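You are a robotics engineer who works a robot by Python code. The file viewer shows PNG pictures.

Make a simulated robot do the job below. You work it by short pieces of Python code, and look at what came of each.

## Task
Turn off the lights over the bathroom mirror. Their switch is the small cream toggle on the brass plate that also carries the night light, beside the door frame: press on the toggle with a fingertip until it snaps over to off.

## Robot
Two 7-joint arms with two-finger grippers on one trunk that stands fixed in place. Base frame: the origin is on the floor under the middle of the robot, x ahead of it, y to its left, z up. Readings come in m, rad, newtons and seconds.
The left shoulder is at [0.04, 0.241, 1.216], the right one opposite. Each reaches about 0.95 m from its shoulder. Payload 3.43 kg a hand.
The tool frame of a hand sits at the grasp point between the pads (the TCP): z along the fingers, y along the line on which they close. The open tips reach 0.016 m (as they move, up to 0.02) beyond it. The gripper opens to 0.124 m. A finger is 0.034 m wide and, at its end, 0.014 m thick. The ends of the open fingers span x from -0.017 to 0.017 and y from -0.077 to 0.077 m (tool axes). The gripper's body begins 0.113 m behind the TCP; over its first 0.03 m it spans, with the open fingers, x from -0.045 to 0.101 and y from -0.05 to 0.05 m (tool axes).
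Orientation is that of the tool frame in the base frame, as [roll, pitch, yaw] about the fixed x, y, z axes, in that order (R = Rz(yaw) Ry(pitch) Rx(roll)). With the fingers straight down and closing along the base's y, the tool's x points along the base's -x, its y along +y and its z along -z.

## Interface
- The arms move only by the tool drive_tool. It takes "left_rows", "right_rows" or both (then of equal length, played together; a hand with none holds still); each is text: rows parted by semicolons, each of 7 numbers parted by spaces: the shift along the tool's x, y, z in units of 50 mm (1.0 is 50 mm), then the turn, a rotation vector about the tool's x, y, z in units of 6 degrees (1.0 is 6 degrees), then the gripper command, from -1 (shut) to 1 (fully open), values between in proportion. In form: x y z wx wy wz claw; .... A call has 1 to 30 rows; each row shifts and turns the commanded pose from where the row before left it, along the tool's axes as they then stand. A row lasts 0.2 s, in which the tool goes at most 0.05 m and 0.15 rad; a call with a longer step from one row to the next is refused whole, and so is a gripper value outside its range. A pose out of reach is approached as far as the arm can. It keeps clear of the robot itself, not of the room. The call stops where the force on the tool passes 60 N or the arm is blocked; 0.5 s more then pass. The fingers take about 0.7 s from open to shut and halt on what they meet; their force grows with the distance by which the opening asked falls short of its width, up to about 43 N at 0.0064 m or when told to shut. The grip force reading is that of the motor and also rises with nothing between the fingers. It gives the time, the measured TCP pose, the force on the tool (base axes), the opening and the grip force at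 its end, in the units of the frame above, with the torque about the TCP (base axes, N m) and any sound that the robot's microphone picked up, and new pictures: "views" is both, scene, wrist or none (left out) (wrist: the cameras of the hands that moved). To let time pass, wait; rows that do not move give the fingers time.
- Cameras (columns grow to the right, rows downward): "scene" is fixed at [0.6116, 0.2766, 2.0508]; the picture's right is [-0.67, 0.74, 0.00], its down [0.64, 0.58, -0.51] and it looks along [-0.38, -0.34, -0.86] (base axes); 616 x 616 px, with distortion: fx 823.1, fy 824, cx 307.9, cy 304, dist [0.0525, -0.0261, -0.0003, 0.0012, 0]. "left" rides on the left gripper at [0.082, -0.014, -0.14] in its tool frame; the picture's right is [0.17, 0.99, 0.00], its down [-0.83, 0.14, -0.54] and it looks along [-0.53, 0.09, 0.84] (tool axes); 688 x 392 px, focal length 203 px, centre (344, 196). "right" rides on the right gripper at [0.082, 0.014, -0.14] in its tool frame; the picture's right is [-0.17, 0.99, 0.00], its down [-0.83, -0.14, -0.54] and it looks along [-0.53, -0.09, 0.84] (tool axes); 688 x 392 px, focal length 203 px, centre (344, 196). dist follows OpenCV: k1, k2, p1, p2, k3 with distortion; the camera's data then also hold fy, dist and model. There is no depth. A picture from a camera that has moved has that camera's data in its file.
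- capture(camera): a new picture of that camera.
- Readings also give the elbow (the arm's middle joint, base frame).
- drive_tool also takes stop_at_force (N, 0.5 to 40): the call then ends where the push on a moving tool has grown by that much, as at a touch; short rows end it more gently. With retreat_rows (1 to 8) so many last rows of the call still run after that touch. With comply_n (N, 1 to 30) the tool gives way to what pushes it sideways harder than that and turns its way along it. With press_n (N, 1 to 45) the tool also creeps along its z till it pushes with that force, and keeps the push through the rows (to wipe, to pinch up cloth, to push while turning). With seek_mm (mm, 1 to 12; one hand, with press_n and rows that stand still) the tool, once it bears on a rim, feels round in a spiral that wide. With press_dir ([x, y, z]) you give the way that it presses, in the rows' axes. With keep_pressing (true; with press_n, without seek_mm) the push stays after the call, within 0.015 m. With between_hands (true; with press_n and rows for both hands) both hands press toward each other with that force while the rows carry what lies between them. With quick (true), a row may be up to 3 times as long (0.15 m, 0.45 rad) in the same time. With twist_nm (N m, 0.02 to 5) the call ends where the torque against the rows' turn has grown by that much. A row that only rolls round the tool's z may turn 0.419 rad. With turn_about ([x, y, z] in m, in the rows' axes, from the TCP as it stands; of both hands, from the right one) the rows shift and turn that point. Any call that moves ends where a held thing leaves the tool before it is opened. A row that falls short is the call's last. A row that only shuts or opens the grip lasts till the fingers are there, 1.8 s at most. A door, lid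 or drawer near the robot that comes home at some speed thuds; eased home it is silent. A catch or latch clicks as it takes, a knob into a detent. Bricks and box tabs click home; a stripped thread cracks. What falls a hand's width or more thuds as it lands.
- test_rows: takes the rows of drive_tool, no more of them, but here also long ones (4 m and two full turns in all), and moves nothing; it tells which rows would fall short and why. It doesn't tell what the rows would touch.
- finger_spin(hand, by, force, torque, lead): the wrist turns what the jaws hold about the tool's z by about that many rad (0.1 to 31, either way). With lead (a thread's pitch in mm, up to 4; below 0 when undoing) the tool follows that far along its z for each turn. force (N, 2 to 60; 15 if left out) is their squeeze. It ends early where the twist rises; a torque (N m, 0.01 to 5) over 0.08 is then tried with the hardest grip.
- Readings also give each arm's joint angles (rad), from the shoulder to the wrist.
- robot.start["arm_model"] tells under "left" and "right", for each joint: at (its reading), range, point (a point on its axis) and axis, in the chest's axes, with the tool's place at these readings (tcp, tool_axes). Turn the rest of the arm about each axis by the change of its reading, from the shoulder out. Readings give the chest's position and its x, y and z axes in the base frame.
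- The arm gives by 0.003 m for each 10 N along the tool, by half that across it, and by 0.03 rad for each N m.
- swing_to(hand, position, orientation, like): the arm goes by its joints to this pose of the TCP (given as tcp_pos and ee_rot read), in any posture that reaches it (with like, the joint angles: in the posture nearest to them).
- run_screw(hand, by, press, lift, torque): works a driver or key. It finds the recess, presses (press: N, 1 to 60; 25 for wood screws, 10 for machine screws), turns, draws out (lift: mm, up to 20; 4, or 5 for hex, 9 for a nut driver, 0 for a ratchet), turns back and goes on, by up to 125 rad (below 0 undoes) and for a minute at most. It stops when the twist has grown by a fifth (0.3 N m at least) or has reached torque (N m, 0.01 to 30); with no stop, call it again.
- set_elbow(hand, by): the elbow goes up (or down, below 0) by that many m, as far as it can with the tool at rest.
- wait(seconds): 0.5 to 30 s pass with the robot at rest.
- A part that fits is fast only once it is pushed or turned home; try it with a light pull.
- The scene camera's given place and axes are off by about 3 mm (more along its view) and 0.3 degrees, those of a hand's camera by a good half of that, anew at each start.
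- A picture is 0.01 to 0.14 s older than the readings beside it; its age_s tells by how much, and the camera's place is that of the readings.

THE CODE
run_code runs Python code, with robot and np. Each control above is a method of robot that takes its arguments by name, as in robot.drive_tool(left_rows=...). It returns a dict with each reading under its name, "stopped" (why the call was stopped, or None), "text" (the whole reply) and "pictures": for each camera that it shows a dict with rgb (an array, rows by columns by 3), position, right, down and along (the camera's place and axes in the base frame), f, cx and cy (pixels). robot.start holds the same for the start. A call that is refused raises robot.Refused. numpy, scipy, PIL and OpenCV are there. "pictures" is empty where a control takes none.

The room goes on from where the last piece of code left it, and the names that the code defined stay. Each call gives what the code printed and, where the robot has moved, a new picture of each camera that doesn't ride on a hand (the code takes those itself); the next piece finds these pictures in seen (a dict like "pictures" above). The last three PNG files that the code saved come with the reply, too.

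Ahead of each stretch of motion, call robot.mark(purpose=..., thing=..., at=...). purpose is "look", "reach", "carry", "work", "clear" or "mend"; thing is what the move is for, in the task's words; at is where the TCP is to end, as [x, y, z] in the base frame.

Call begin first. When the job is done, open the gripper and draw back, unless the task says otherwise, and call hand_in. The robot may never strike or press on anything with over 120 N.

Request:
begin()

```text
The code runs in /workdir/runs/start0.
t: 0.0
left_tcp_pos: [0.4578, 0.1794, 1.4555]
left_ee_rot: [3.142, 0.0, 3.141]
left_wrist_force: [0.5, 0.0, 0.3]
left_ft_torque: [-0.02, 0.01, -0.02]
left_grip_width: 0.1242
left_finger_force: 0.1
left_joint angles: [2.656, 0.326, -2.073, 1.002, -1.962, 2.861, 2.487]
left_elbow: [0.2191, 0.3329, 1.5243]
right_tcp_pos: [0.413, -0.3776, 1.3101]
right_ee_rot: [3.141, 0.002, -3.141]
right_wrist_force: [0.0, 0.7, 0.3]
right_ft_torque: [0.02, -0.04, -0.02]
right_grip_width: 0.1242
right_finger_force: 0.1
right_joint angles: [-0.11, 2.414, 0.422, 1.644, -1.417, 2.082, 2.8]
right_elbow: [0.0982, -0.4757, 1.492]
chest position: [0.0001, -0.0004, 1.2162]
chest axes: [[1.0, 0.0, 0.0], [0.0, 1.0, 0.0], [0.0, 0.0, 1.0]]
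at 0 s; pictures: scene
```

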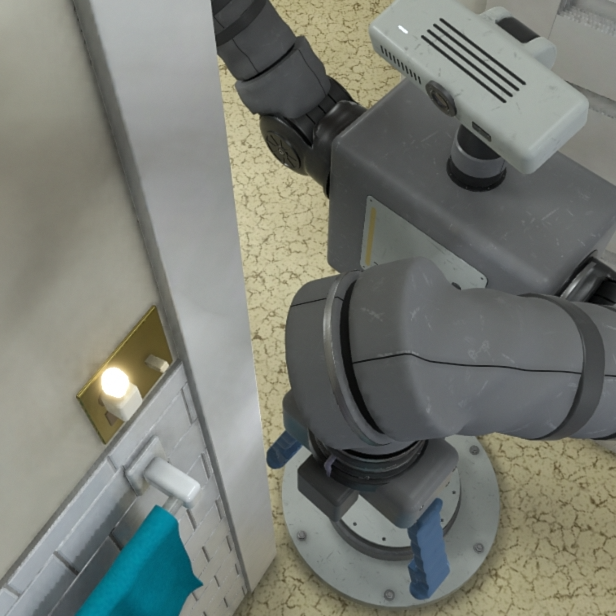

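```python
from PIL import Image
import cv2, json
print(robot.start.keys())
print(robot.start['text'])
print(robot.start['arm_model'])
P={}
for c in ['scene','left','right']:
    r=robot.capture(camera=c)
    p=r['pictures'][c]; P[c]=p
    print(c,{k:v for k,v in p.items() if k!='rgb'})
    im=Image.fromarray(p['rgb'])
    if c=='scene':
        im.crop((60,290,240,470)).resize((1080,1080),Image.BICUBIC).save('scene_crop.png')
    else:
        im.resize((im.width*2,im.height*2),Image.BICUBIC).save(c+'.png')
```

```text
dict_keys(['stopped', 'text', 't', 'left_tcp_pos', 'left_ee_rot', 'left_wrist_force', 'left_ft_torque', 'left_grip_width', 'left_finger_force', 'left_joint angles', 'left_elbow', 'right_tcp_pos', 'right_ee_rot', 'right_wrist_force', 'right_ft_torque', 'right_grip_width', 'right_finger_force', 'right_joint angles', 'right_elbow', 'chest position', 'chest axes', 'pictures', 'arm_model'])
t: 0.0
left_tcp_pos: [0.4578, 0.1794, 1.4555]
left_ee_rot: [3.142, 0.0, 3.141]
left_wrist_force: [0.5, 0.0, 0.3]
left_ft_torque: [-0.02, 0.01, -0.02]
left_grip_width: 0.1242
left_finger_force: 0.1
left_joint angles: [2.656, 0.326, -2.073, 1.002, -1.962, 2.861, 2.487]
left_elbow: [0.2191, 0.3329, 1.5243]
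right_tcp_pos: [0.413, -0.3776, 1.3101]
right_ee_rot: [3.141, 0.002, -3.141]
right_wrist_force: [0.0, 0.7, 0.3]
right_ft_torque: [0.02, -0.04, -0.02]
right_grip_width: 0.1242
right_finger_force: 0.1
right_joint angles: [-0.11, 2.414, 0.422, 1.644, -1.417, 2.082, 2.8]
right_elbow: [0.0982, -0.4757, 1.492]
chest position: [0.0001, -0.0004, 1.2162]
chest axes: [[1.0, 0.0, 0.0], [0.0, 1.0, 0.0], [0.0, 0.0, 1.0]]
{'left': {'at': [2.65552, 0.32638, -2.07363, 1.00252, -1.96158, 2.8599, 2.48692], 'range': [[-1.15192, 2.96706], [-0.40143, 2.56563], [-2.56563, 2.56563], [0.03491, 2.51327], [-2.86234, 2.86234], [-2.86234, 2.86234], [-3.00197, 3.00197]], 'point': [[0.04, 0.1683, 0.0], [0.04, 0.2412, 0.0], [0.0886, 0.2765, 0.092], [0.2195, 0.3328, 0.3075], [0.2971, 0.299, 0.3792], [0.4573, 0.1798, 0.4856], [0.4573, 0.1798, 0.4306]], 'axis': [[0.0, -1.0, 0.0], [-0.8842, 0.0, 0.4671], [-0.4424, -0.3206, -0.8375], [0.7026, 0.4565, -0.5459], [-0.7079, 0.527, -0.4703], [-0.5274, 0.687, 0.5], [-0.0002, 0.0001, 1.0]], 'slides': [False, False, False, False, False, False, False], 'tcp': [0.4573, 0.1798, 0.2406], 'tool_axes': [[-1.0, 0.0, -0.0002], [0.0, 1.0, -0.0001], [0.0002, -0.0001, -1.0]]}, 'right': {'at': [-0.10978, 2.41414, 0.42254, 1.64358, -1.41703, 2.08148, 2.80003], 'range': [[-1.15192, 2.96706], [-0.40143, 2.56563], [-2.56563, 2.56563], [0.03491, 2.51327], [-2.86234, 2.86234], [-2.86234, 2.86234], [-3.00197, 3.00197]], 'point': [[0.04, -0.1684, 0.0], [0.04, -0.2413, 0.0], [0.049, -0.3143, 0.0816], [0.0992, -0.4752, 0.2773], [0.2027, -0.4576, 0.3132], [0.4127, -0.3775, 0.3396], [0.4127, -0.3775, 0.2846]], 'axis': [[0.0, -1.0, 0.0], [-0.994, 0.0, 0.1096], [0.0819, -0.6649, 0.7424], [-0.3411, 0.6812, 0.6477], [0.928, 0.3538, 0.1166], [0.2908, 0.8157, -0.5], [0.0004, 0.0, -1.0]], 'slides':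 [False, False, False, False, False, False, False], 'tcp': [0.4128, -0.3775, 0.0946], 'tool_axes': [[-1.0, 0.0006, -0.0004], [0.0006, 1.0, 0.0], [0.0004, 0.0, -1.0]]}}
scene {'position': array([0.6116, 0.2766, 2.0508]), 'right': array([-0.6697,  0.7426,  0.    ]), 'down': array([ 0.64  ,  0.5772, -0.5072]), 'along': array([-0.3767, -0.3397, -0.8618]), 'f': 823.1, 'cx': 307.9, 'cy': 304.0, 'fy': 824.0, 'dist': array([ 0.0525, -0.0261, -0.0003,  0.0012,  0.    ]), 'model': 'radial', 'age_s': 0.033}
left {'position': array([0.376 , 0.1664, 1.5966]), 'right': array([-0.1657,  0.9862, -0.001 ]), 'down': array([0.8312, 0.1402, 0.538 ]), 'along': array([ 0.5307,  0.0884, -0.843 ]), 'f': 203.0, 'cx': 344.0, 'cy': 196.0, 'age_s': 0.042}
right {'position': array([ 0.331 , -0.3627,  1.4507]), 'right': array([ 1.646e-01,  9.864e-01, -7.000e-04]), 'down': array([ 0.831 , -0.1384,  0.5387]), 'along': array([ 0.5313, -0.0892, -0.8425]), 'f': 203.0, 'cx': 344.0, 'cy': 196.0, 'age_s': 0.039}
at 0 s; pictures: scene_crop.png, left.png, right.png
```

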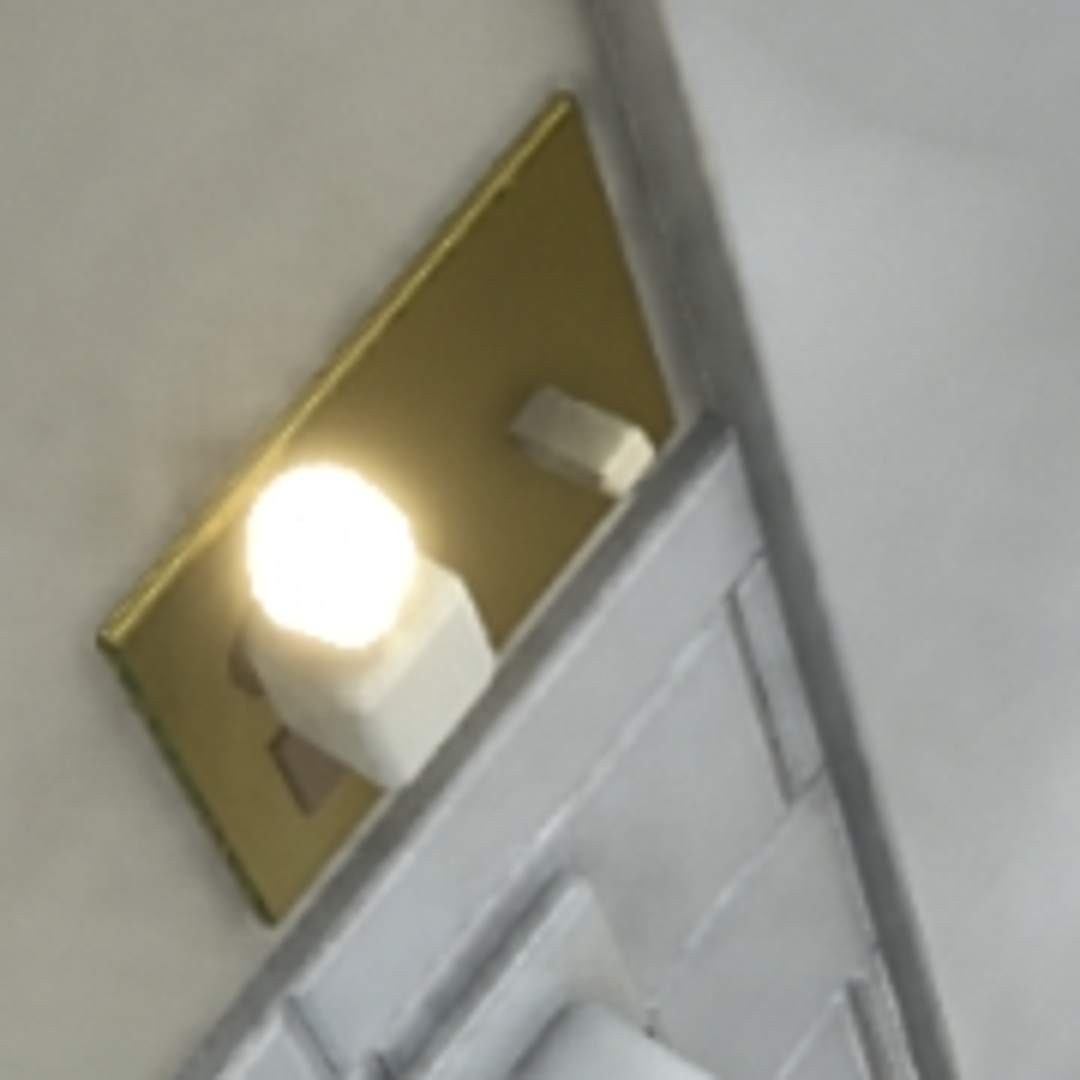

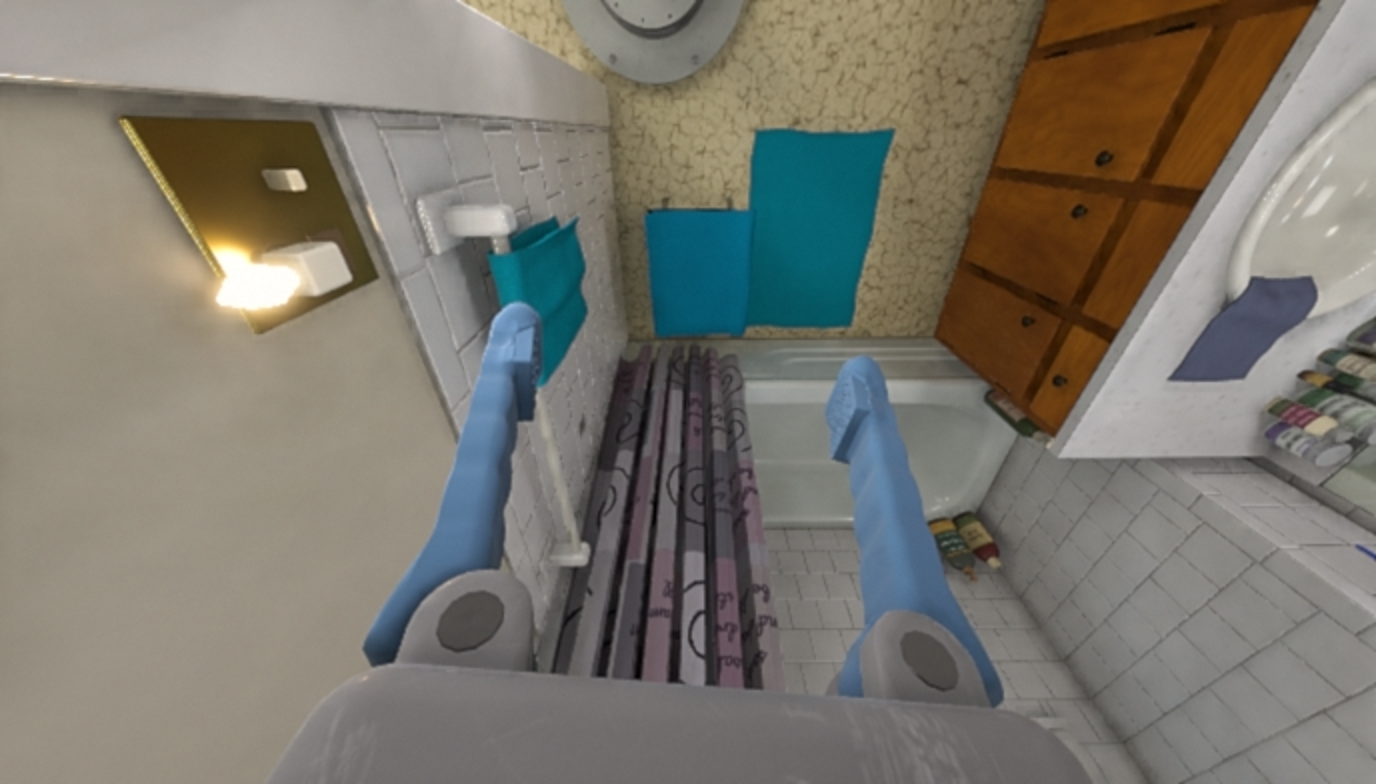

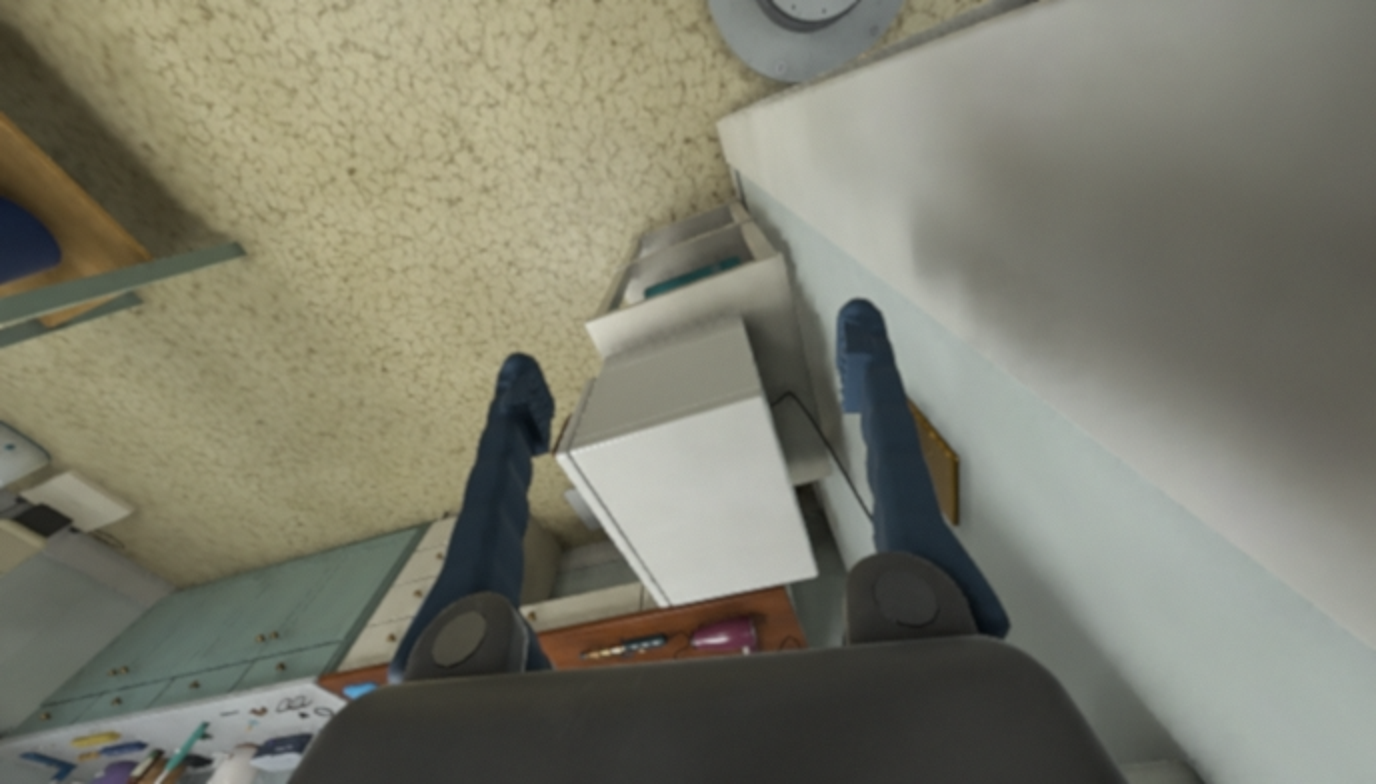

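```python
def avg(c,n=6):
    ps=[robot.capture(camera=c)['pictures'][c] for _ in range(n)]
    p=dict(ps[-1]); p['rgb']=np.mean([q['rgb'].astype(float) for q in ps],0).round().astype(np.uint8); return p
P['left']=avg('left'); P['scene']=avg('scene')
def crop(p,box,s,name):
    Image.fromarray(p['rgb']).crop(box).resize(((box[2]-box[0])*s,(box[3]-box[1])*s),Image.BICUBIC).save(name)
crop(P['left'],(50,40,210,180),7,'l1.png')
crop(P['left'],(120,70,170,110),22,'l2.png')
crop(P['scene'],(135,345,180,385),24,'s2.png')
```

```text
at 0 s; pictures: l1.png, l2.png, s2.png
```

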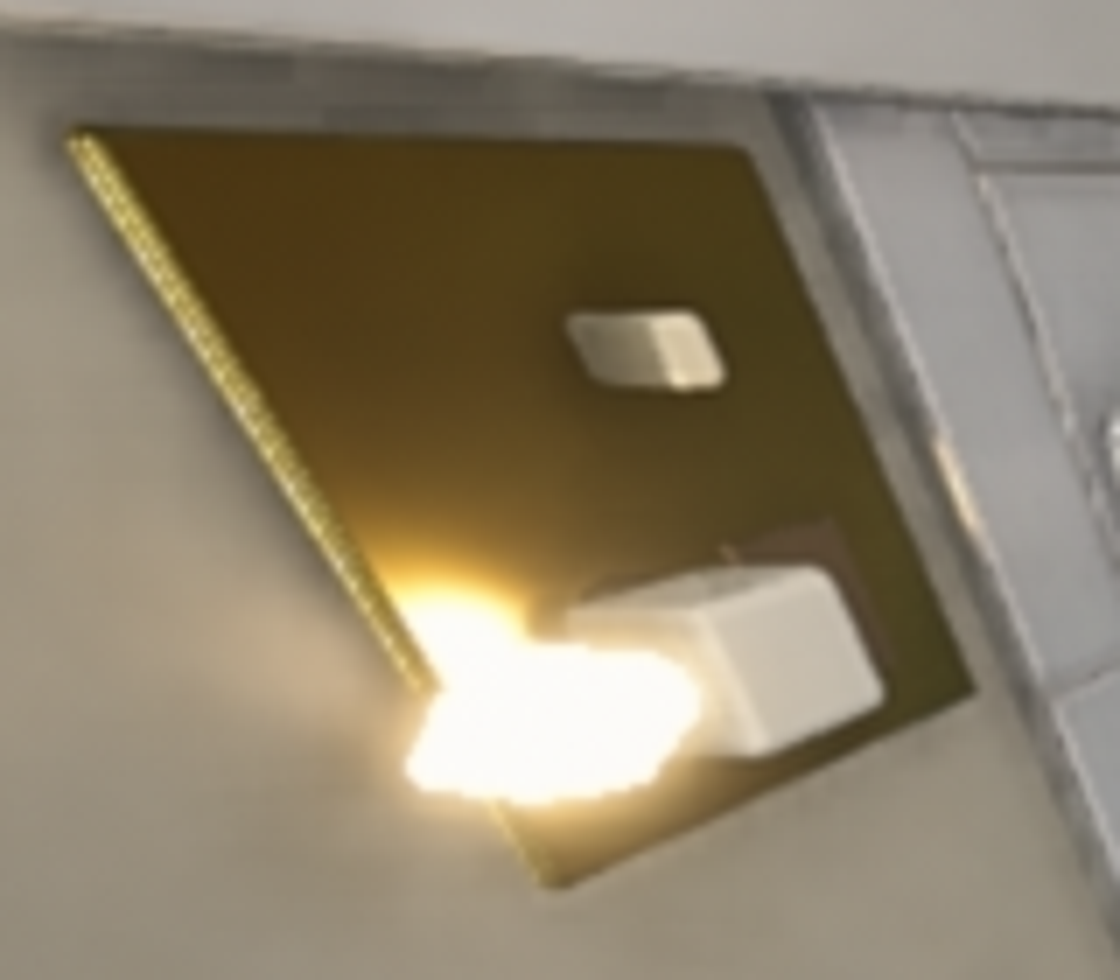

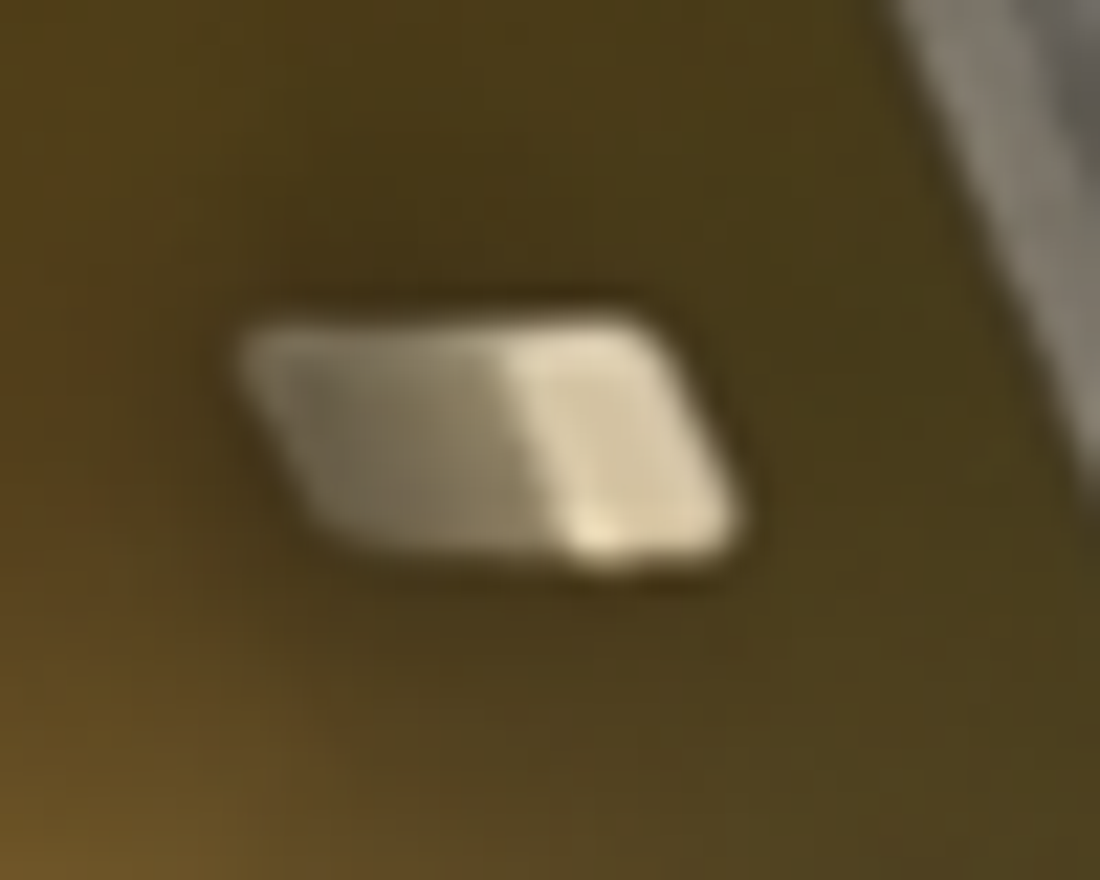

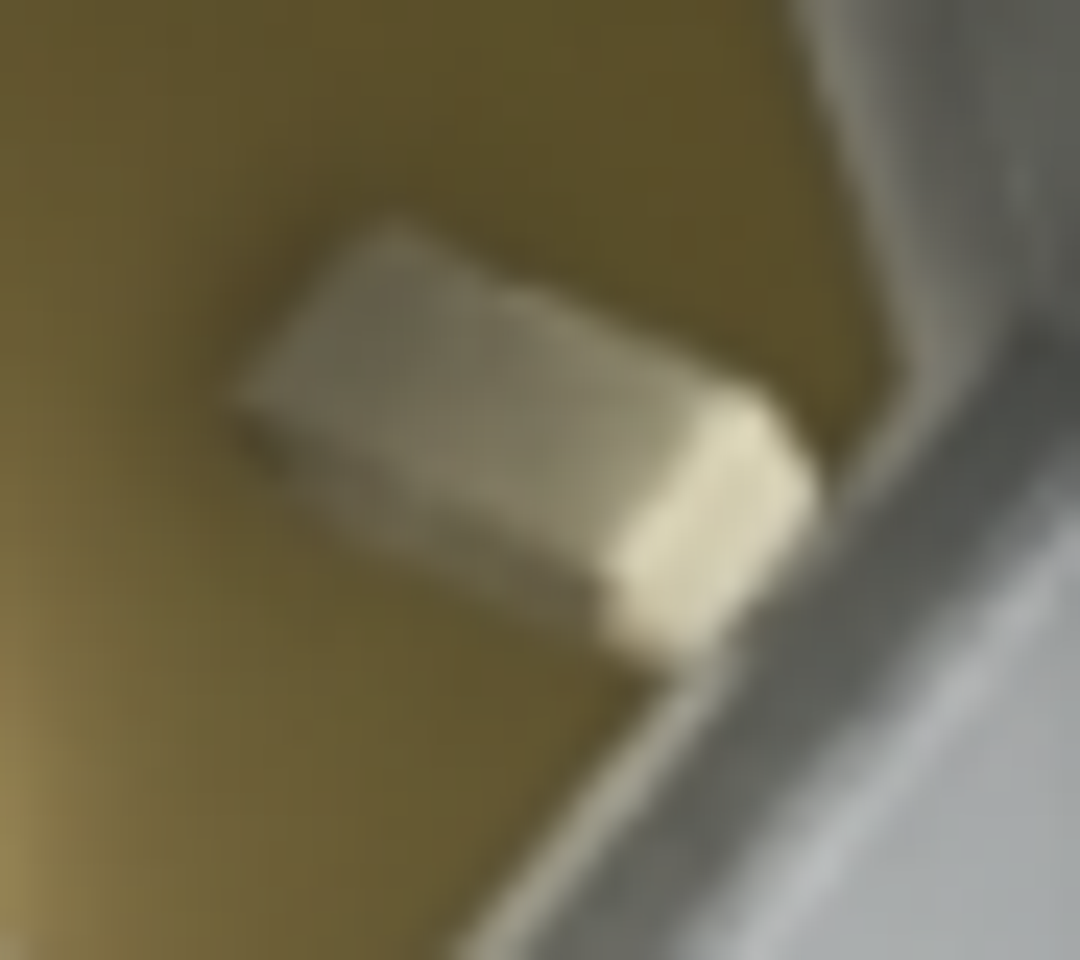

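```python
np.set_printoptions(precision=4,suppress=True)
def ray(p,uv):
    K=np.array([[p['f'],0,p['cx']],[0,p.get('fy',p['f']),p['cy']],[0,0,1]])
    d=p.get('dist',np.zeros(5))
    xy=cv2.undistortPoints(np.array([[uv]],float),K,np.array(d,float))[0,0]
    v=p['right']*xy[0]+p['down']*xy[1]+p['along']
    return np.array(p['position']),v/np.linalg.norm(v)
def tri(obs):
    A=np.zeros((3,3));b=np.zeros(3);rs=[ray(p,uv) for p,uv in obs]
    for o,d in rs:
        M=np.eye(3)-np.outer(d,d);A+=M;b+=M@o
    X=np.linalg.solve(A,b)
    return X,[float(np.linalg.norm(np.cross(X-o,d))) for o,d in rs]
def proj(p,X):
    X=np.atleast_2d(X)-p['position']
    c=np.stack([X@p['right'],X@p['down'],X@p['along']],1)
    K=np.array([[p['f'],0,p['cx']],[0,p.get('fy',p['f']),p['cy']],[0,0,1]])
    return cv2.projectPoints(c,np.zeros(3),np.zeros(3),K,np.array(p.get('dist',np.zeros(5)),float))[0][:,0]
o=-0.5
S1=lambda x,y:(60+x/6+o,290+y/6+o)
S2=lambda x,y:(135+x/24+o,345+y/24+o)
L1=lambda x,y:(50+x/7+o,40+y/7+o)
L2=lambda x,y:(120+x/22+o,70+y/22+o)
pts={'plate top near':(S1(572,96),L1(88,130)),
'plate top far':(S1(108,648),L1(560,888)),
'plate bot far':(S1(275,926),L1(976,690)),
'plate bot near':(S1(679,425),L1(748,150)),
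'tog base top near':(S2(395,215),L2(235,330)),
'tog base top far':(S2(235,400),L2(330,545)),
'tog tip top near':(S2(725,385),L2(495,325)),
'tog tip top far':(S2(605,570),L2(575,565)),
'tog tip bot near':(S2(825,490),L2(650,320)),
'tog tip bot far':(S2(690,675),L2(750,545)),
'nl top far front':(S1(358,712),L1(755,755)),
'nl top near front':(S1(455,578),L1(700,605)),
'nl bot near front':(S1(497,665),L1(822,567)),
'nl bot far front':(S1(400,792),L1(888,700)),
'tile top/frame':(S1(735,425),L1(812,103)),
'bulb':(S1(328,545),L1(540,725)),
}
for k,(s,l) in pts.items():
    print(k,*tri([(P['scene'],s),(P['left'],l)]))
```

```text
plate top near [ 0.4129 -0.1019  1.363 ] [0.0017766137897227763, 0.001776613789722731]
plate top far [ 0.5243 -0.0828  1.3625] [0.0012511412621376884, 0.0012511412621376452]
plate bot far [ 0.5235 -0.0826  1.2463] [0.0009500734800660107, 0.0009500734800657769]
plate bot near [ 0.4132 -0.0994  1.2502] [0.0011721523585575054, 0.0011721523585576758]
tog base top near [ 0.4377 -0.0923  1.3116] [0.00116891153410256, 0.0011689115341025587]
tog base top far [ 0.4483 -0.0902  1.3127] [0.001208967861963375, 0.0012089678619635002]
tog tip top near [ 0.4345 -0.0749  1.3147] [0.0009531039586534797, 0.0009531039586534535]
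tog tip top far [ 0.4451 -0.0693  1.3211] [0.0009332181727431316, 0.0009332181727431558]
tog tip bot near [ 0.4339 -0.0706  1.3096] [0.0010170021188782115, 0.0010170021188782572]
tog tip bot far [ 0.4443 -0.0668  1.3126] [0.001364235022347246, 0.0013642350223473062]
nl top far front [ 0.5026 -0.0572  1.3424] [0.00047259857381504373, 0.0004725985738148958]
nl top near front [ 0.4772 -0.0645  1.3368] [0.001843779269308848, 0.0018437792693088038]
nl bot near front [ 0.477  -0.0623  1.3084] [0.0008133719713524776, 0.0008133719713523536]
nl bot far front [ 0.5023 -0.057   1.3086] [0.0011329828216139074, 0.0011329828216137233]
tile top/frame [ 0.4032 -0.0981  1.2332] [0.0028660317837622693, 0.002866031783762477]
bulb [ 0.4912 -0.0701  1.366 ] [0.0006091772321796895, 0.0006091772321798633]
at 0 s; pictures: none, as the robot has not moved
```

```python
from scipy.spatial.transform import Rotation as Rot, Slerp
def hit(p,uv,X0,n):
    o_,d=ray(p,uv); t=(np.array(X0)-o_)@n/(d@n); return o_+t*d
Z=np.array([0,0,1.])
for p,a,b in [(P['scene'],S1(735,425),S1(222,1078)),(P['scene'],S1(572,96),S1(108,648)),(P['left'],L1(812,103),(457/2-.5,437/2-.5)),(P['left'],L1(748,150),L1(976,690))]:
    A=hit(p,a,[0,0,1.235],Z);B=hit(p,b,[0,0,1.235],Z);d=B-A;print(np.degrees(np.arctan2(d[1],d[0])),A,B)
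crop(P['scene'],(380,480,480,616),8,'s3.png')
crop(P['left'],(230,140,470,260),5,'l3.png')
def rows_to(poses,p0,R0,claws):
    out=[];p=np.array(p0);R=R0
    for (q,Q),c in zip(poses,claws):
        d=R.T@(q-p)/0.05; w=np.degrees(Rot.from_matrix(R.T@Q).as_rotvec())/6
        out.append(' '.join('%.4f'%v for v in [*d,*w,c])); p=q;R=Q
    return '; '.join(out)
ang=np.radians(9.5); s_=np.array([np.cos(ang),np.sin(ang),0]); n_=np.array([-np.sin(ang),np.cos(ang),0])
def Rt(th):
    th=np.radians(th); z=-n_*np.sin(th)-Z*np.cos(th); x=-s_; return np.stack([x,np.cross(z,x),z],1)
p0=np.array(robot.start['left_tcp_pos']);R0=Rot.from_euler('xyz',robot.start['left_ee_rot']).as_matrix()
tip=np.array([0.4395,-0.0705,1.3145])
for th in (50,60,70,80):
    p1=tip+n_*0.035+Z*0.04; N=12
    sl=Slerp([0,1],Rot.from_matrix([R0,Rt(th)]))
    poses=[(p0+(p1-p0)*u,sl(u).as_matrix()) for u in np.arange(1,N+1)/N]+[(tip+n_*0.005+Z*0.03,Rt(th)),(tip+n_*0.005,Rt(th))]
    r=robot.test_rows(left_rows=rows_to(poses,p0,R0,[-1]*len(poses)));print(th,r['text'])
```

```text
10.01298734711614 [ 0.4017 -0.0999  1.235 ] [ 0.5458 -0.0745  1.235 ]
9.890322338616876 [ 0.3741 -0.1741  1.235 ] [ 0.5073 -0.1508  1.235 ]
9.081978291905621 [ 0.4045 -0.0939  1.235 ] [ 0.7059 -0.0457  1.235 ]
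10.100812830320573 [ 0.4154 -0.1098  1.235 ] [ 0.5285 -0.0896  1.235 ]
50 left hand would fall short: row 4, 5, 6, 7, 8, 9, 10, 11, 12, 13, 14 (row 4: joint 6, 7 at its end (1 is at the shoulder); short by 0.012 m and 0.035 rad; another posture of the arm reaches the last pose)
60 left hand would fall short: row 4, 5, 6, 7, 8, 9, 10, 11, 12, 13 (row 4: joint 6, 7 at its end (1 is at the shoulder); short by 0.018 m and 0.07 rad; another posture of the arm reaches the last pose)
70 left hand would fall short: row 4, 5, 6, 7, 8, 9, 10, 11, 12, 13 (row 4: joint 6, 7 at its end (1 is at the shoulder); short by 0.022 m and 0.105 rad; another posture of the arm reaches the last pose)
80 left hand would fall short: row 3, 4, 5, 6, 7, 8, 9, 10, 11, 12, 13 (row 3: joint 6, 7 at its end (1 is at the shoulder); short by 0.005 m and 0.017 rad; another posture of the arm reaches the last pose)
at 0 s; pictures: scene, s3.png, l3.png
```

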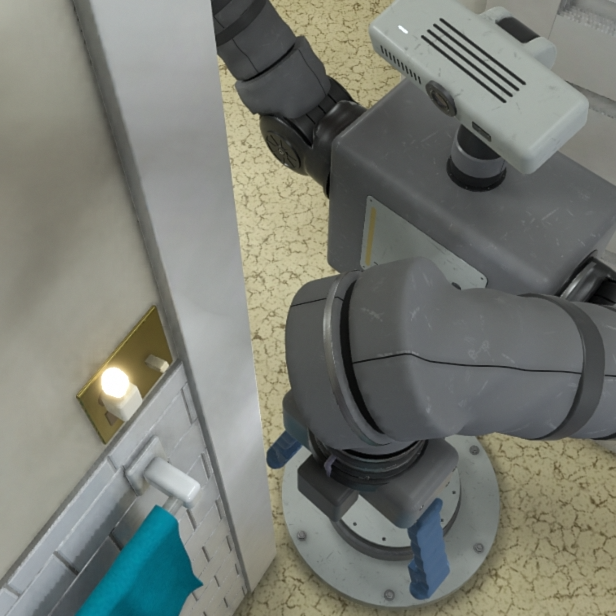

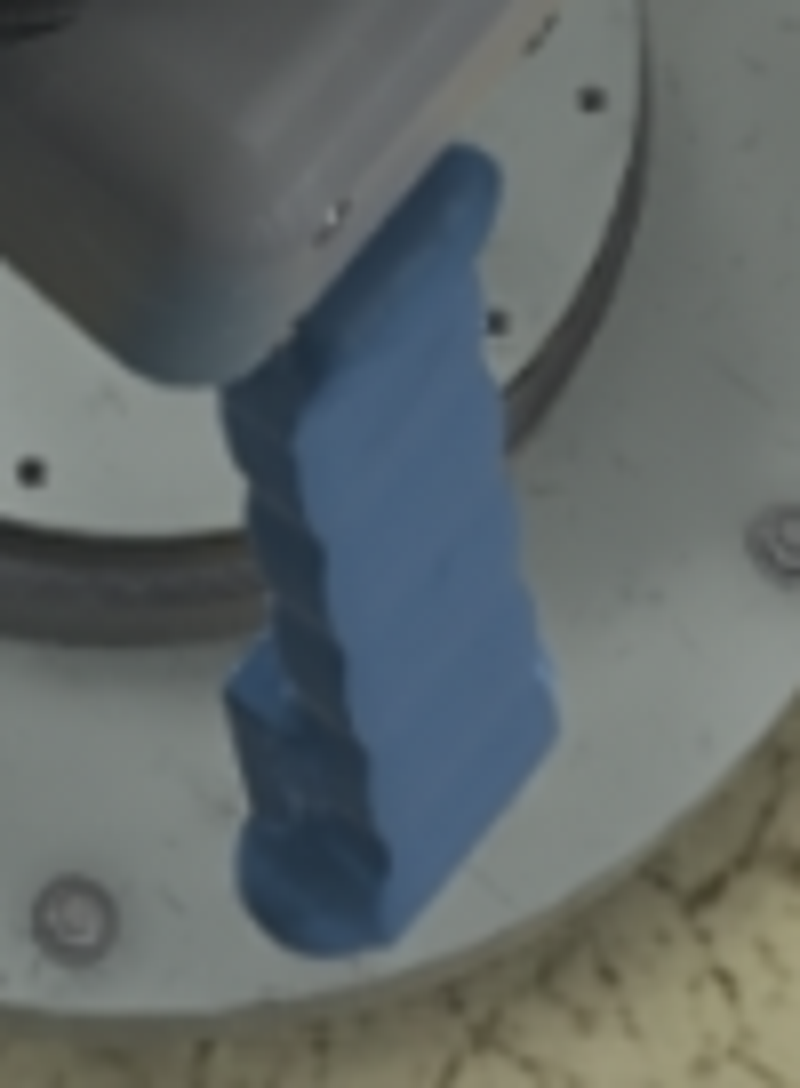

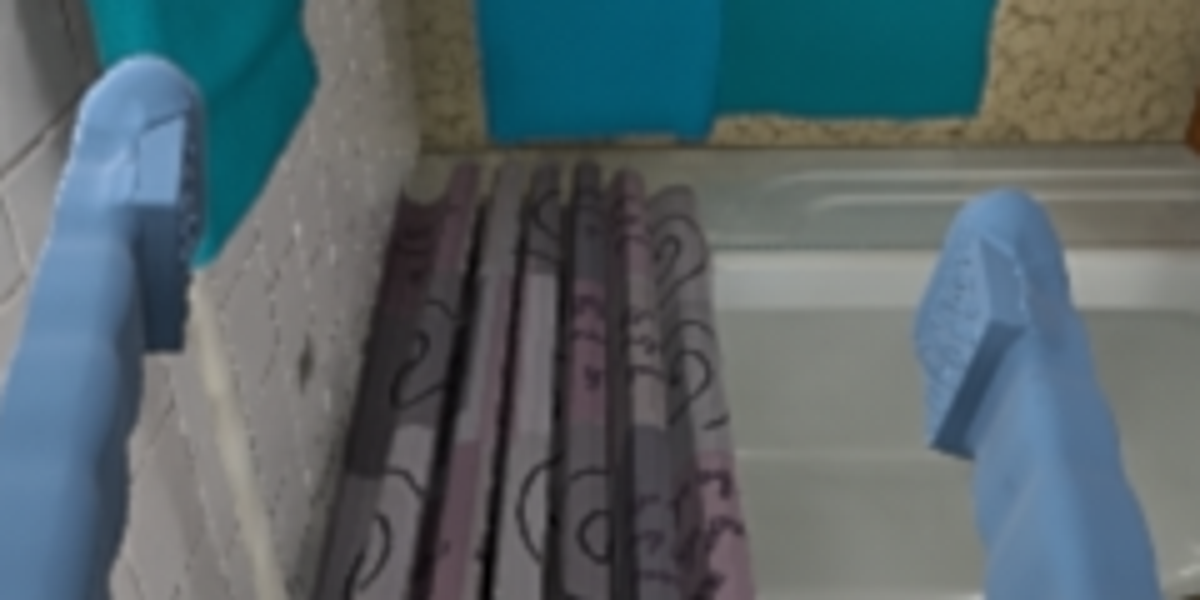

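```python
from scipy.optimize import least_squares
ang=np.radians(9.8); s_=np.array([np.cos(ang),np.sin(ang),0]); n_=np.array([-np.sin(ang),np.cos(ang),0])
M=robot.start['arm_model']['left']; at=np.array(M['at']); rng=np.array(M['range']); PT=np.array(M['point']); AX=np.array(M['axis']); AX/=np.linalg.norm(AX,axis=1)[:,None]
ch=np.array(robot.start['chest position'])
def fk(q,full=False):
    R=np.eye(3);t=np.zeros(3);js=[]
    for i in range(7):
        js.append(R@PT[i]+t+ch)
        Ri=cv2.Rodrigues(AX[i]*(q[i]-at[i]))[0]
        t=R@(PT[i]-Ri@PT[i])+t; R=R@Ri
    p=R@np.array(M['tcp'])+t+ch; Q=R@np.array(M['tool_axes']).T
    return (p,Q,np.array(js)) if full else (p,Q)
def ik(p,Q,qi,qref,m=0.15,w=0.002):
    lo=rng[:,0]+m;hi=rng[:,1]-m
    def f(q):
        a,B=fk(q); return np.r_[a-p,0.3*cv2.Rodrigues(B@Q.T)[0].ravel(),w*(q-qref)]
    r=least_squares(f,np.clip(qi,lo+1e-6,hi-1e-6),bounds=(lo,hi)); return r.x,np.linalg.norm(r.fun[:6])
def Rg(th,roll=0,yaw=0):
    return Rot.from_rotvec(Z*np.radians(yaw)).as_matrix()@Rt(th)@Rot.from_rotvec([0,0,np.radians(roll)]).as_matrix()
rs=np.random.default_rng(0)
for th in (45,60,75):
  for roll in (-180,-90,0,90):
    Q=Rg(th,roll);p=tip+n_*0.01+Z*0.02;sol=[]
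    for k in range(8):
        q,e=ik(p,Q,at if k==0 else rs.uniform(rng[:,0],rng[:,1]),at)
        if e<1e-3 and not any(np.linalg.norm(q-x)<0.2 for x in sol): sol.append(q)
    sol.sort(key=lambda q:np.linalg.norm(q-at))
    print(th,roll,'x',Q[:,0])
    for q in sol[:2]: print('   ',q.round(2),round(np.linalg.norm(q-at),2),fk(q,True)[2][3])
```

```text
45 -180 x [0.9854 0.1702 0.    ]
    [ 1.88  0.49 -1.1   1.79 -1.63  1.55  1.19] 2.39 [0.356  0.3892 1.3317]
45 -90 x [ 0.1204 -0.6968  0.7071]
    [ 1.89  0.5  -1.11  1.79 -1.62  1.53 -0.38] 3.5 [0.3537 0.3911 1.3354]
45 0 x [-0.9854 -0.1702  0.    ]
    [ 1.9   0.5  -1.12  1.79 -1.6   1.52 -1.95] 4.87 [0.3525 0.392  1.3374]
    [ 2.25  0.57 -1.58  1.79  2.63 -1.17  1.76] 6.24 [0.2937 0.4116 1.4204]
45 90 x [-0.1204  0.6968 -0.7071]
    [ 1.84  0.47 -1.04  1.79 -1.69  1.6   2.76] 2.02 [0.3619 0.3838 1.322 ]
60 -180 x [0.9854 0.1702 0.    ]
    [ 1.68  0.58 -0.97  1.95 -1.66  1.29  1.32] 2.66 [0.3564 0.4207 1.2687]
60 -90 x [ 0.0851 -0.4927  0.866 ]
    [ 1.7   0.6  -1.    1.95 -1.63  1.26 -0.25] 3.63 [0.3529 0.4247 1.2755]
    [ 2.74  0.51 -2.32  1.95 -2.71 -0.6   2.19] 3.7 [0.1879 0.399  1.5133]
60 0 x [-0.9854 -0.1702  0.    ]
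    [ 1.72  0.6  -1.01  1.95 -1.61  1.24 -1.82] 4.93 [0.3512 0.4265 1.2787]
    [ 2.1   0.7  -1.49  1.95  2.43 -0.87  1.7 ] 5.96 [0.2982 0.4537 1.3687]
60 90 x [-0.0851  0.4927 -0.866 ]
    [ 1.99  0.69 -1.36  1.95 -1.3   0.96  2.85] 2.48 [0.3136 0.4504 1.3444]
    [ 2.74  0.51 -2.32  1.95 -2.71 -0.6  -0.96] 5.04 [0.1878 0.399  1.5134]
75 -180 x [0.9854 0.1702 0.    ]
    [ 1.46  0.63 -0.85  2.09 -1.71  1.02  1.41] 2.97 [0.3497 0.4386 1.2015]
    [ 1.74  0.76 -1.21  2.09  2.09 -0.7  -1.37] 6.85 [0.3189 0.4732 1.2749]
75 -90 x [ 0.0441 -0.255   0.9659]
    [ 2.49  0.71 -2.12  2.09 -2.71 -0.32  1.89] 3.52 [0.2315 0.4593 1.4416]
    [ 1.51  0.67 -0.92  2.09 -1.65  0.95 -0.15] 3.83 [0.3436 0.4482 1.2169]
75 0 x [-0.9854 -0.1702  0.    ]
    [ 2.64  0.62 -2.31  2.09  0.71  0.43  2.85] 3.81 [0.208  0.4355 1.4791]
    [ 2.49  0.71 -2.12  2.09 -2.71 -0.33  0.32] 4.1 [0.2315 0.4592 1.4417]
75 90 x [-0.0441  0.255  -0.9659]
    [ 1.98  0.8  -1.5   2.09 -1.1   0.5   2.85] 2.93 [0.2929 0.4825 1.3296]
    [ 2.49  0.71 -2.12  2.09 -2.71 -0.33 -1.26] 5.11 [0.2314 0.4592 1.4417]
at 0 s; pictures: none, as the robot has not moved
```

```python
C=np.array([0.4685,-0.0917,0.0])
W=lambda s,n,z:C+s_*s+n_*n+Z*z
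def toW(X):
    d=np.array(X)-C; return np.stack([d@s_,d@n_,d@Z],-1)
print(toW(tip))
Q1=Rg(65,180); p1=W(-0.025,0.055,1.352)
q1,e=ik(p1,Q1,at,at); print(q1,e)
# orientation along the joint path, TCP on a straight line
us=np.linspace(0,1,201); F=[fk(at+(q1-at)*u) for u in us]
rot=np.r_[0,np.cumsum([Rot.from_matrix(F[i][1].T@F[i+1][1]).magnitude() for i in range(200)])]
print('rot',rot[-1],Rot.from_matrix(R0.T@Q1).magnitude())
for u in us[::20]: print(round(u,1),toW(fk(at+(q1-at)*u)[0]),fk(at+(q1-at)*u)[1][:,2])
N=25
v=np.minimum(1,np.minimum(np.arange(1,N+1)/2.5,np.arange(N,0,-1)/3.5)); U=np.cumsum(v)/v.sum()
sl=Slerp([0,1],Rot.from_matrix([R0,Q1]))
slj=Slerp(rot/rot[-1],Rot.from_matrix([f[1] for f in F]))
cands={'slerp':[(p0+(p1-p0)*u,sl(min(u,1)).as_matrix()) for u in U],
       'joint':[(p0+(p1-p0)*u,slj(min(u,1)).as_matrix()) for u in U]}
for k,ps in cands.items():
    print(k,robot.test_rows(left_rows=rows_to(ps,p0,R0,[-1]*N))['text'])
    q=at.copy()
    for i,(p,Q) in enumerate(ps):
        q,e=ik(p,Q,q,q,m=0.0)
        body=np.array([[x,y,z] for x in(-.05,.12) for y in(-.06,.06) for z in(-.11,-.18)])@Q.T+p
        if i%3==0: print(i,q.round(2),round(e,4),toW(p),toW(body)[:,1].min().round(3),fk(q,True)[2][3])
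```

```text
[-0.025   0.0258  1.3145]
[ 1.6212  0.6307 -0.8821  1.9887 -1.6358  1.2526  1.3149] 5.735823801914806e-05
rot 3.2324314939229986 2.996907438159168
0.0 [0.0352 0.269  1.4568] [ 0.0002 -0.0001 -1.    ]
0.1 [0.0535 0.2532 1.4147] [ 0.0006  0.0343 -0.9994]
0.2 [0.0672 0.2318 1.3764] [ 0.0277  0.03   -0.9992]
0.3 [0.0752 0.2054 1.3431] [ 0.0686 -0.0165 -0.9975]
0.4 [0.0764 0.1753 1.3167] [ 0.1116 -0.1032 -0.9884]
0.5 [0.0709 0.1437 1.2988] [ 0.1477 -0.223  -0.9636]
0.6 [0.0591 0.1133 1.2907] [ 0.172  -0.3651 -0.9149]
0.7 [0.0423 0.087  1.293 ] [ 0.183  -0.5162 -0.8367]
0.8 [0.0219 0.0673 1.3051] [ 0.1819 -0.6626 -0.7266]
0.9 [-0.0009  0.0562  1.3255] [ 0.1715 -0.7915 -0.5867]
1.0 [-0.025  0.055  1.352] [ 0.1543 -0.893  -0.4227]
slerp every row is in reach
0 [ 2.64  0.35 -2.    1.05 -1.97  2.81  2.54] 0.0 [0.0345 0.2652 1.4537] 0.196 [0.2227 0.3411 1.5191]
3 [ 2.54  0.47 -1.68  1.3  -1.96  2.53  2.71] 0.0 [0.0271 0.2391 1.441 ] 0.169 [0.2351 0.3783 1.4959]
6 [ 2.45  0.55 -1.47  1.55 -1.95  2.29  2.74] 0.0 [0.0192 0.2111 1.4275] 0.154 [0.2479 0.4068 1.47  ]
9 [ 2.34  0.63 -1.31  1.76 -1.93  2.05  2.69] 0.0 [0.0113 0.1831 1.4139] 0.153 [0.2616 0.4307 1.4398]
12 [ 2.2   0.69 -1.19  1.93 -1.92  1.81  2.57] 0.0 [0.0033 0.155  1.4004] 0.161 [0.276  0.4511 1.404 ]
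15 [ 2.05  0.74 -1.1   2.04 -1.88  1.56  2.37] 0.0 [-0.0046  0.127   1.3868] 0.158 [0.2908 0.466  1.3632]
18 [ 1.89  0.75 -1.03  2.08 -1.8   1.34  2.06] 0.0 [-0.0125  0.099   1.3733] 0.145 [0.3067 0.471  1.3215]
21 [ 1.74  0.71 -0.98  2.04 -1.66  1.2   1.62] 0.0 [-0.0205  0.071   1.3597] 0.135 [0.3269 0.4607 1.2838]
24 [ 1.69  0.67 -0.97  1.99 -1.56  1.17  1.32] 0.0 [-0.025  0.055  1.352] 0.129 [0.3393 0.4479 1.2684]
joint every row is in reach
0 [ 2.65  0.32 -2.07  1.01 -1.95  2.84  2.46] 0.0 [0.0345 0.2652 1.4537] 0.194 [0.2208 0.3309 1.5234]
3 [ 2.63  0.3  -2.01  1.07 -1.89  2.75  2.23] 0.0 [0.0271 0.2391 1.441 ] 0.155 [0.227  0.3229 1.522 ]
6 [ 2.58  0.32 -1.88  1.16 -1.81  2.6   2.07] 0.0 [0.0192 0.2111 1.4275] 0.137 [0.2369 0.3294 1.5138]
9 [ 2.51  0.38 -1.71  1.28 -1.74  2.42  1.94] 0.0 [0.0113 0.1831 1.4139] 0.137 [0.2527 0.3473 1.4966]
12 [ 2.4   0.45 -1.53  1.41 -1.66  2.2   1.83] 0.0 [0.0033 0.155  1.4004] 0.12 [0.2721 0.3719 1.4695]
15 [ 2.25  0.53 -1.36  1.57 -1.59  1.95  1.71] 0.0 [-0.0046  0.127   1.3868] 0.107 [0.2933 0.3993 1.4304]
18 [ 2.07  0.61 -1.2   1.73 -1.54  1.66  1.58] 0.0 [-0.0125  0.099   1.3733] 0.111 [0.3132 0.4257 1.3787]
21 [ 1.85  0.67 -1.07  1.9  -1.52  1.34  1.42] 0.0 [-0.0205  0.071   1.3597] 0.123 [0.3288 0.4456 1.3155]
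24 [ 1.72  0.68 -1.01  1.99 -1.52  1.14  1.32] 0.0 [-0.025  0.055  1.352] 0.129 [0.3349 0.4521 1.2761]
at 0 s; pictures: scene
```

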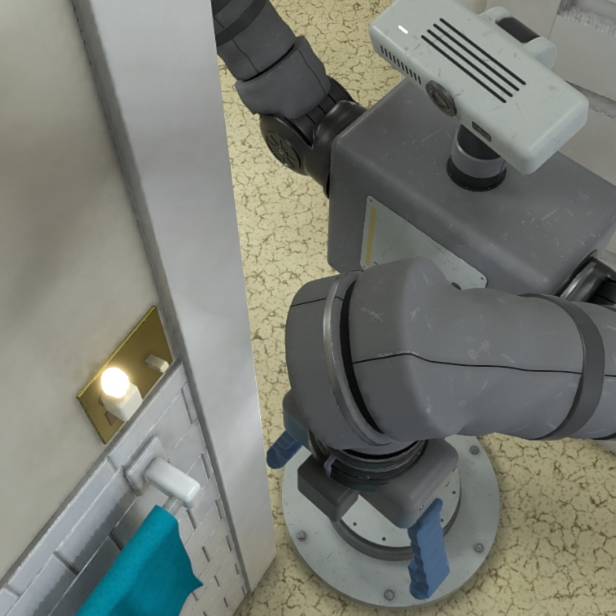

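```python
robot.mark(purpose='reach',thing='cream toggle on the brass plate',at=[float(x) for x in p1])
claws=np.clip(1-2*np.arange(1,N+1)/12,-1,1)
r=robot.drive_tool(left_rows=rows_to(cands['joint'],p0,R0,claws))
print(r['text'])
P['left2']=avg('left');P['scene2']=avg('scene')
crop(P['left2'],(0,0,688,392),2,'l1.png')
print(proj(P['left2'],tip))
u,v_=proj(P['left2'],tip)[0].astype(int)
box=(u-60,v_-50,u+60,v_+60);print(box)
crop(P['left2'],box,9,'l2.png')
crop(P['scene2'],(60,270,280,470),5,'s1.png')
```

```text
t: 5.6
left_tcp_pos: [0.4334, -0.0422, 1.3527]
left_ee_rot: [2.008, 0.002, 0.171]
left_wrist_force: [0.7, -0.3, 0.9]
left_ft_torque: [0.03, -0.02, 0.02]
left_grip_width: 0.0
left_finger_force: 40.1
left_joint angles: [1.723, 0.684, -1.016, 1.988, -1.515, 1.129, 1.318]
left_elbow: [0.3331, 0.4501, 1.2769]
right_tcp_pos: [0.413, -0.3776, 1.3101]
right_ee_rot: [3.141, 0.002, -3.141]
right_wrist_force: [0.8, 0.0, -0.3]
right_ft_torque: [0.03, 0.0, 0.01]
right_grip_width: 0.1242
right_finger_force: 0.0
right_joint angles: [-0.11, 2.414, 0.422, 1.644, -1.417, 2.082, 2.8]
right_elbow: [0.0982, -0.4757, 1.492]
left joints allow a turn about the tool's z of: [4.189, -1.745]
chest position: [0.0001, -0.0004, 1.2162]
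chest axes: [[1.0, 0.0, 0.0], [0.0, 1.0, 0.0], [0.0, 0.0, 1.0]]
[[320.0787 163.0348]]
(np.int64(260), np.int64(113), np.int64(380), np.int64(223))
at 6 s; pictures: scene, l1.png, l2.png, s1.png
```

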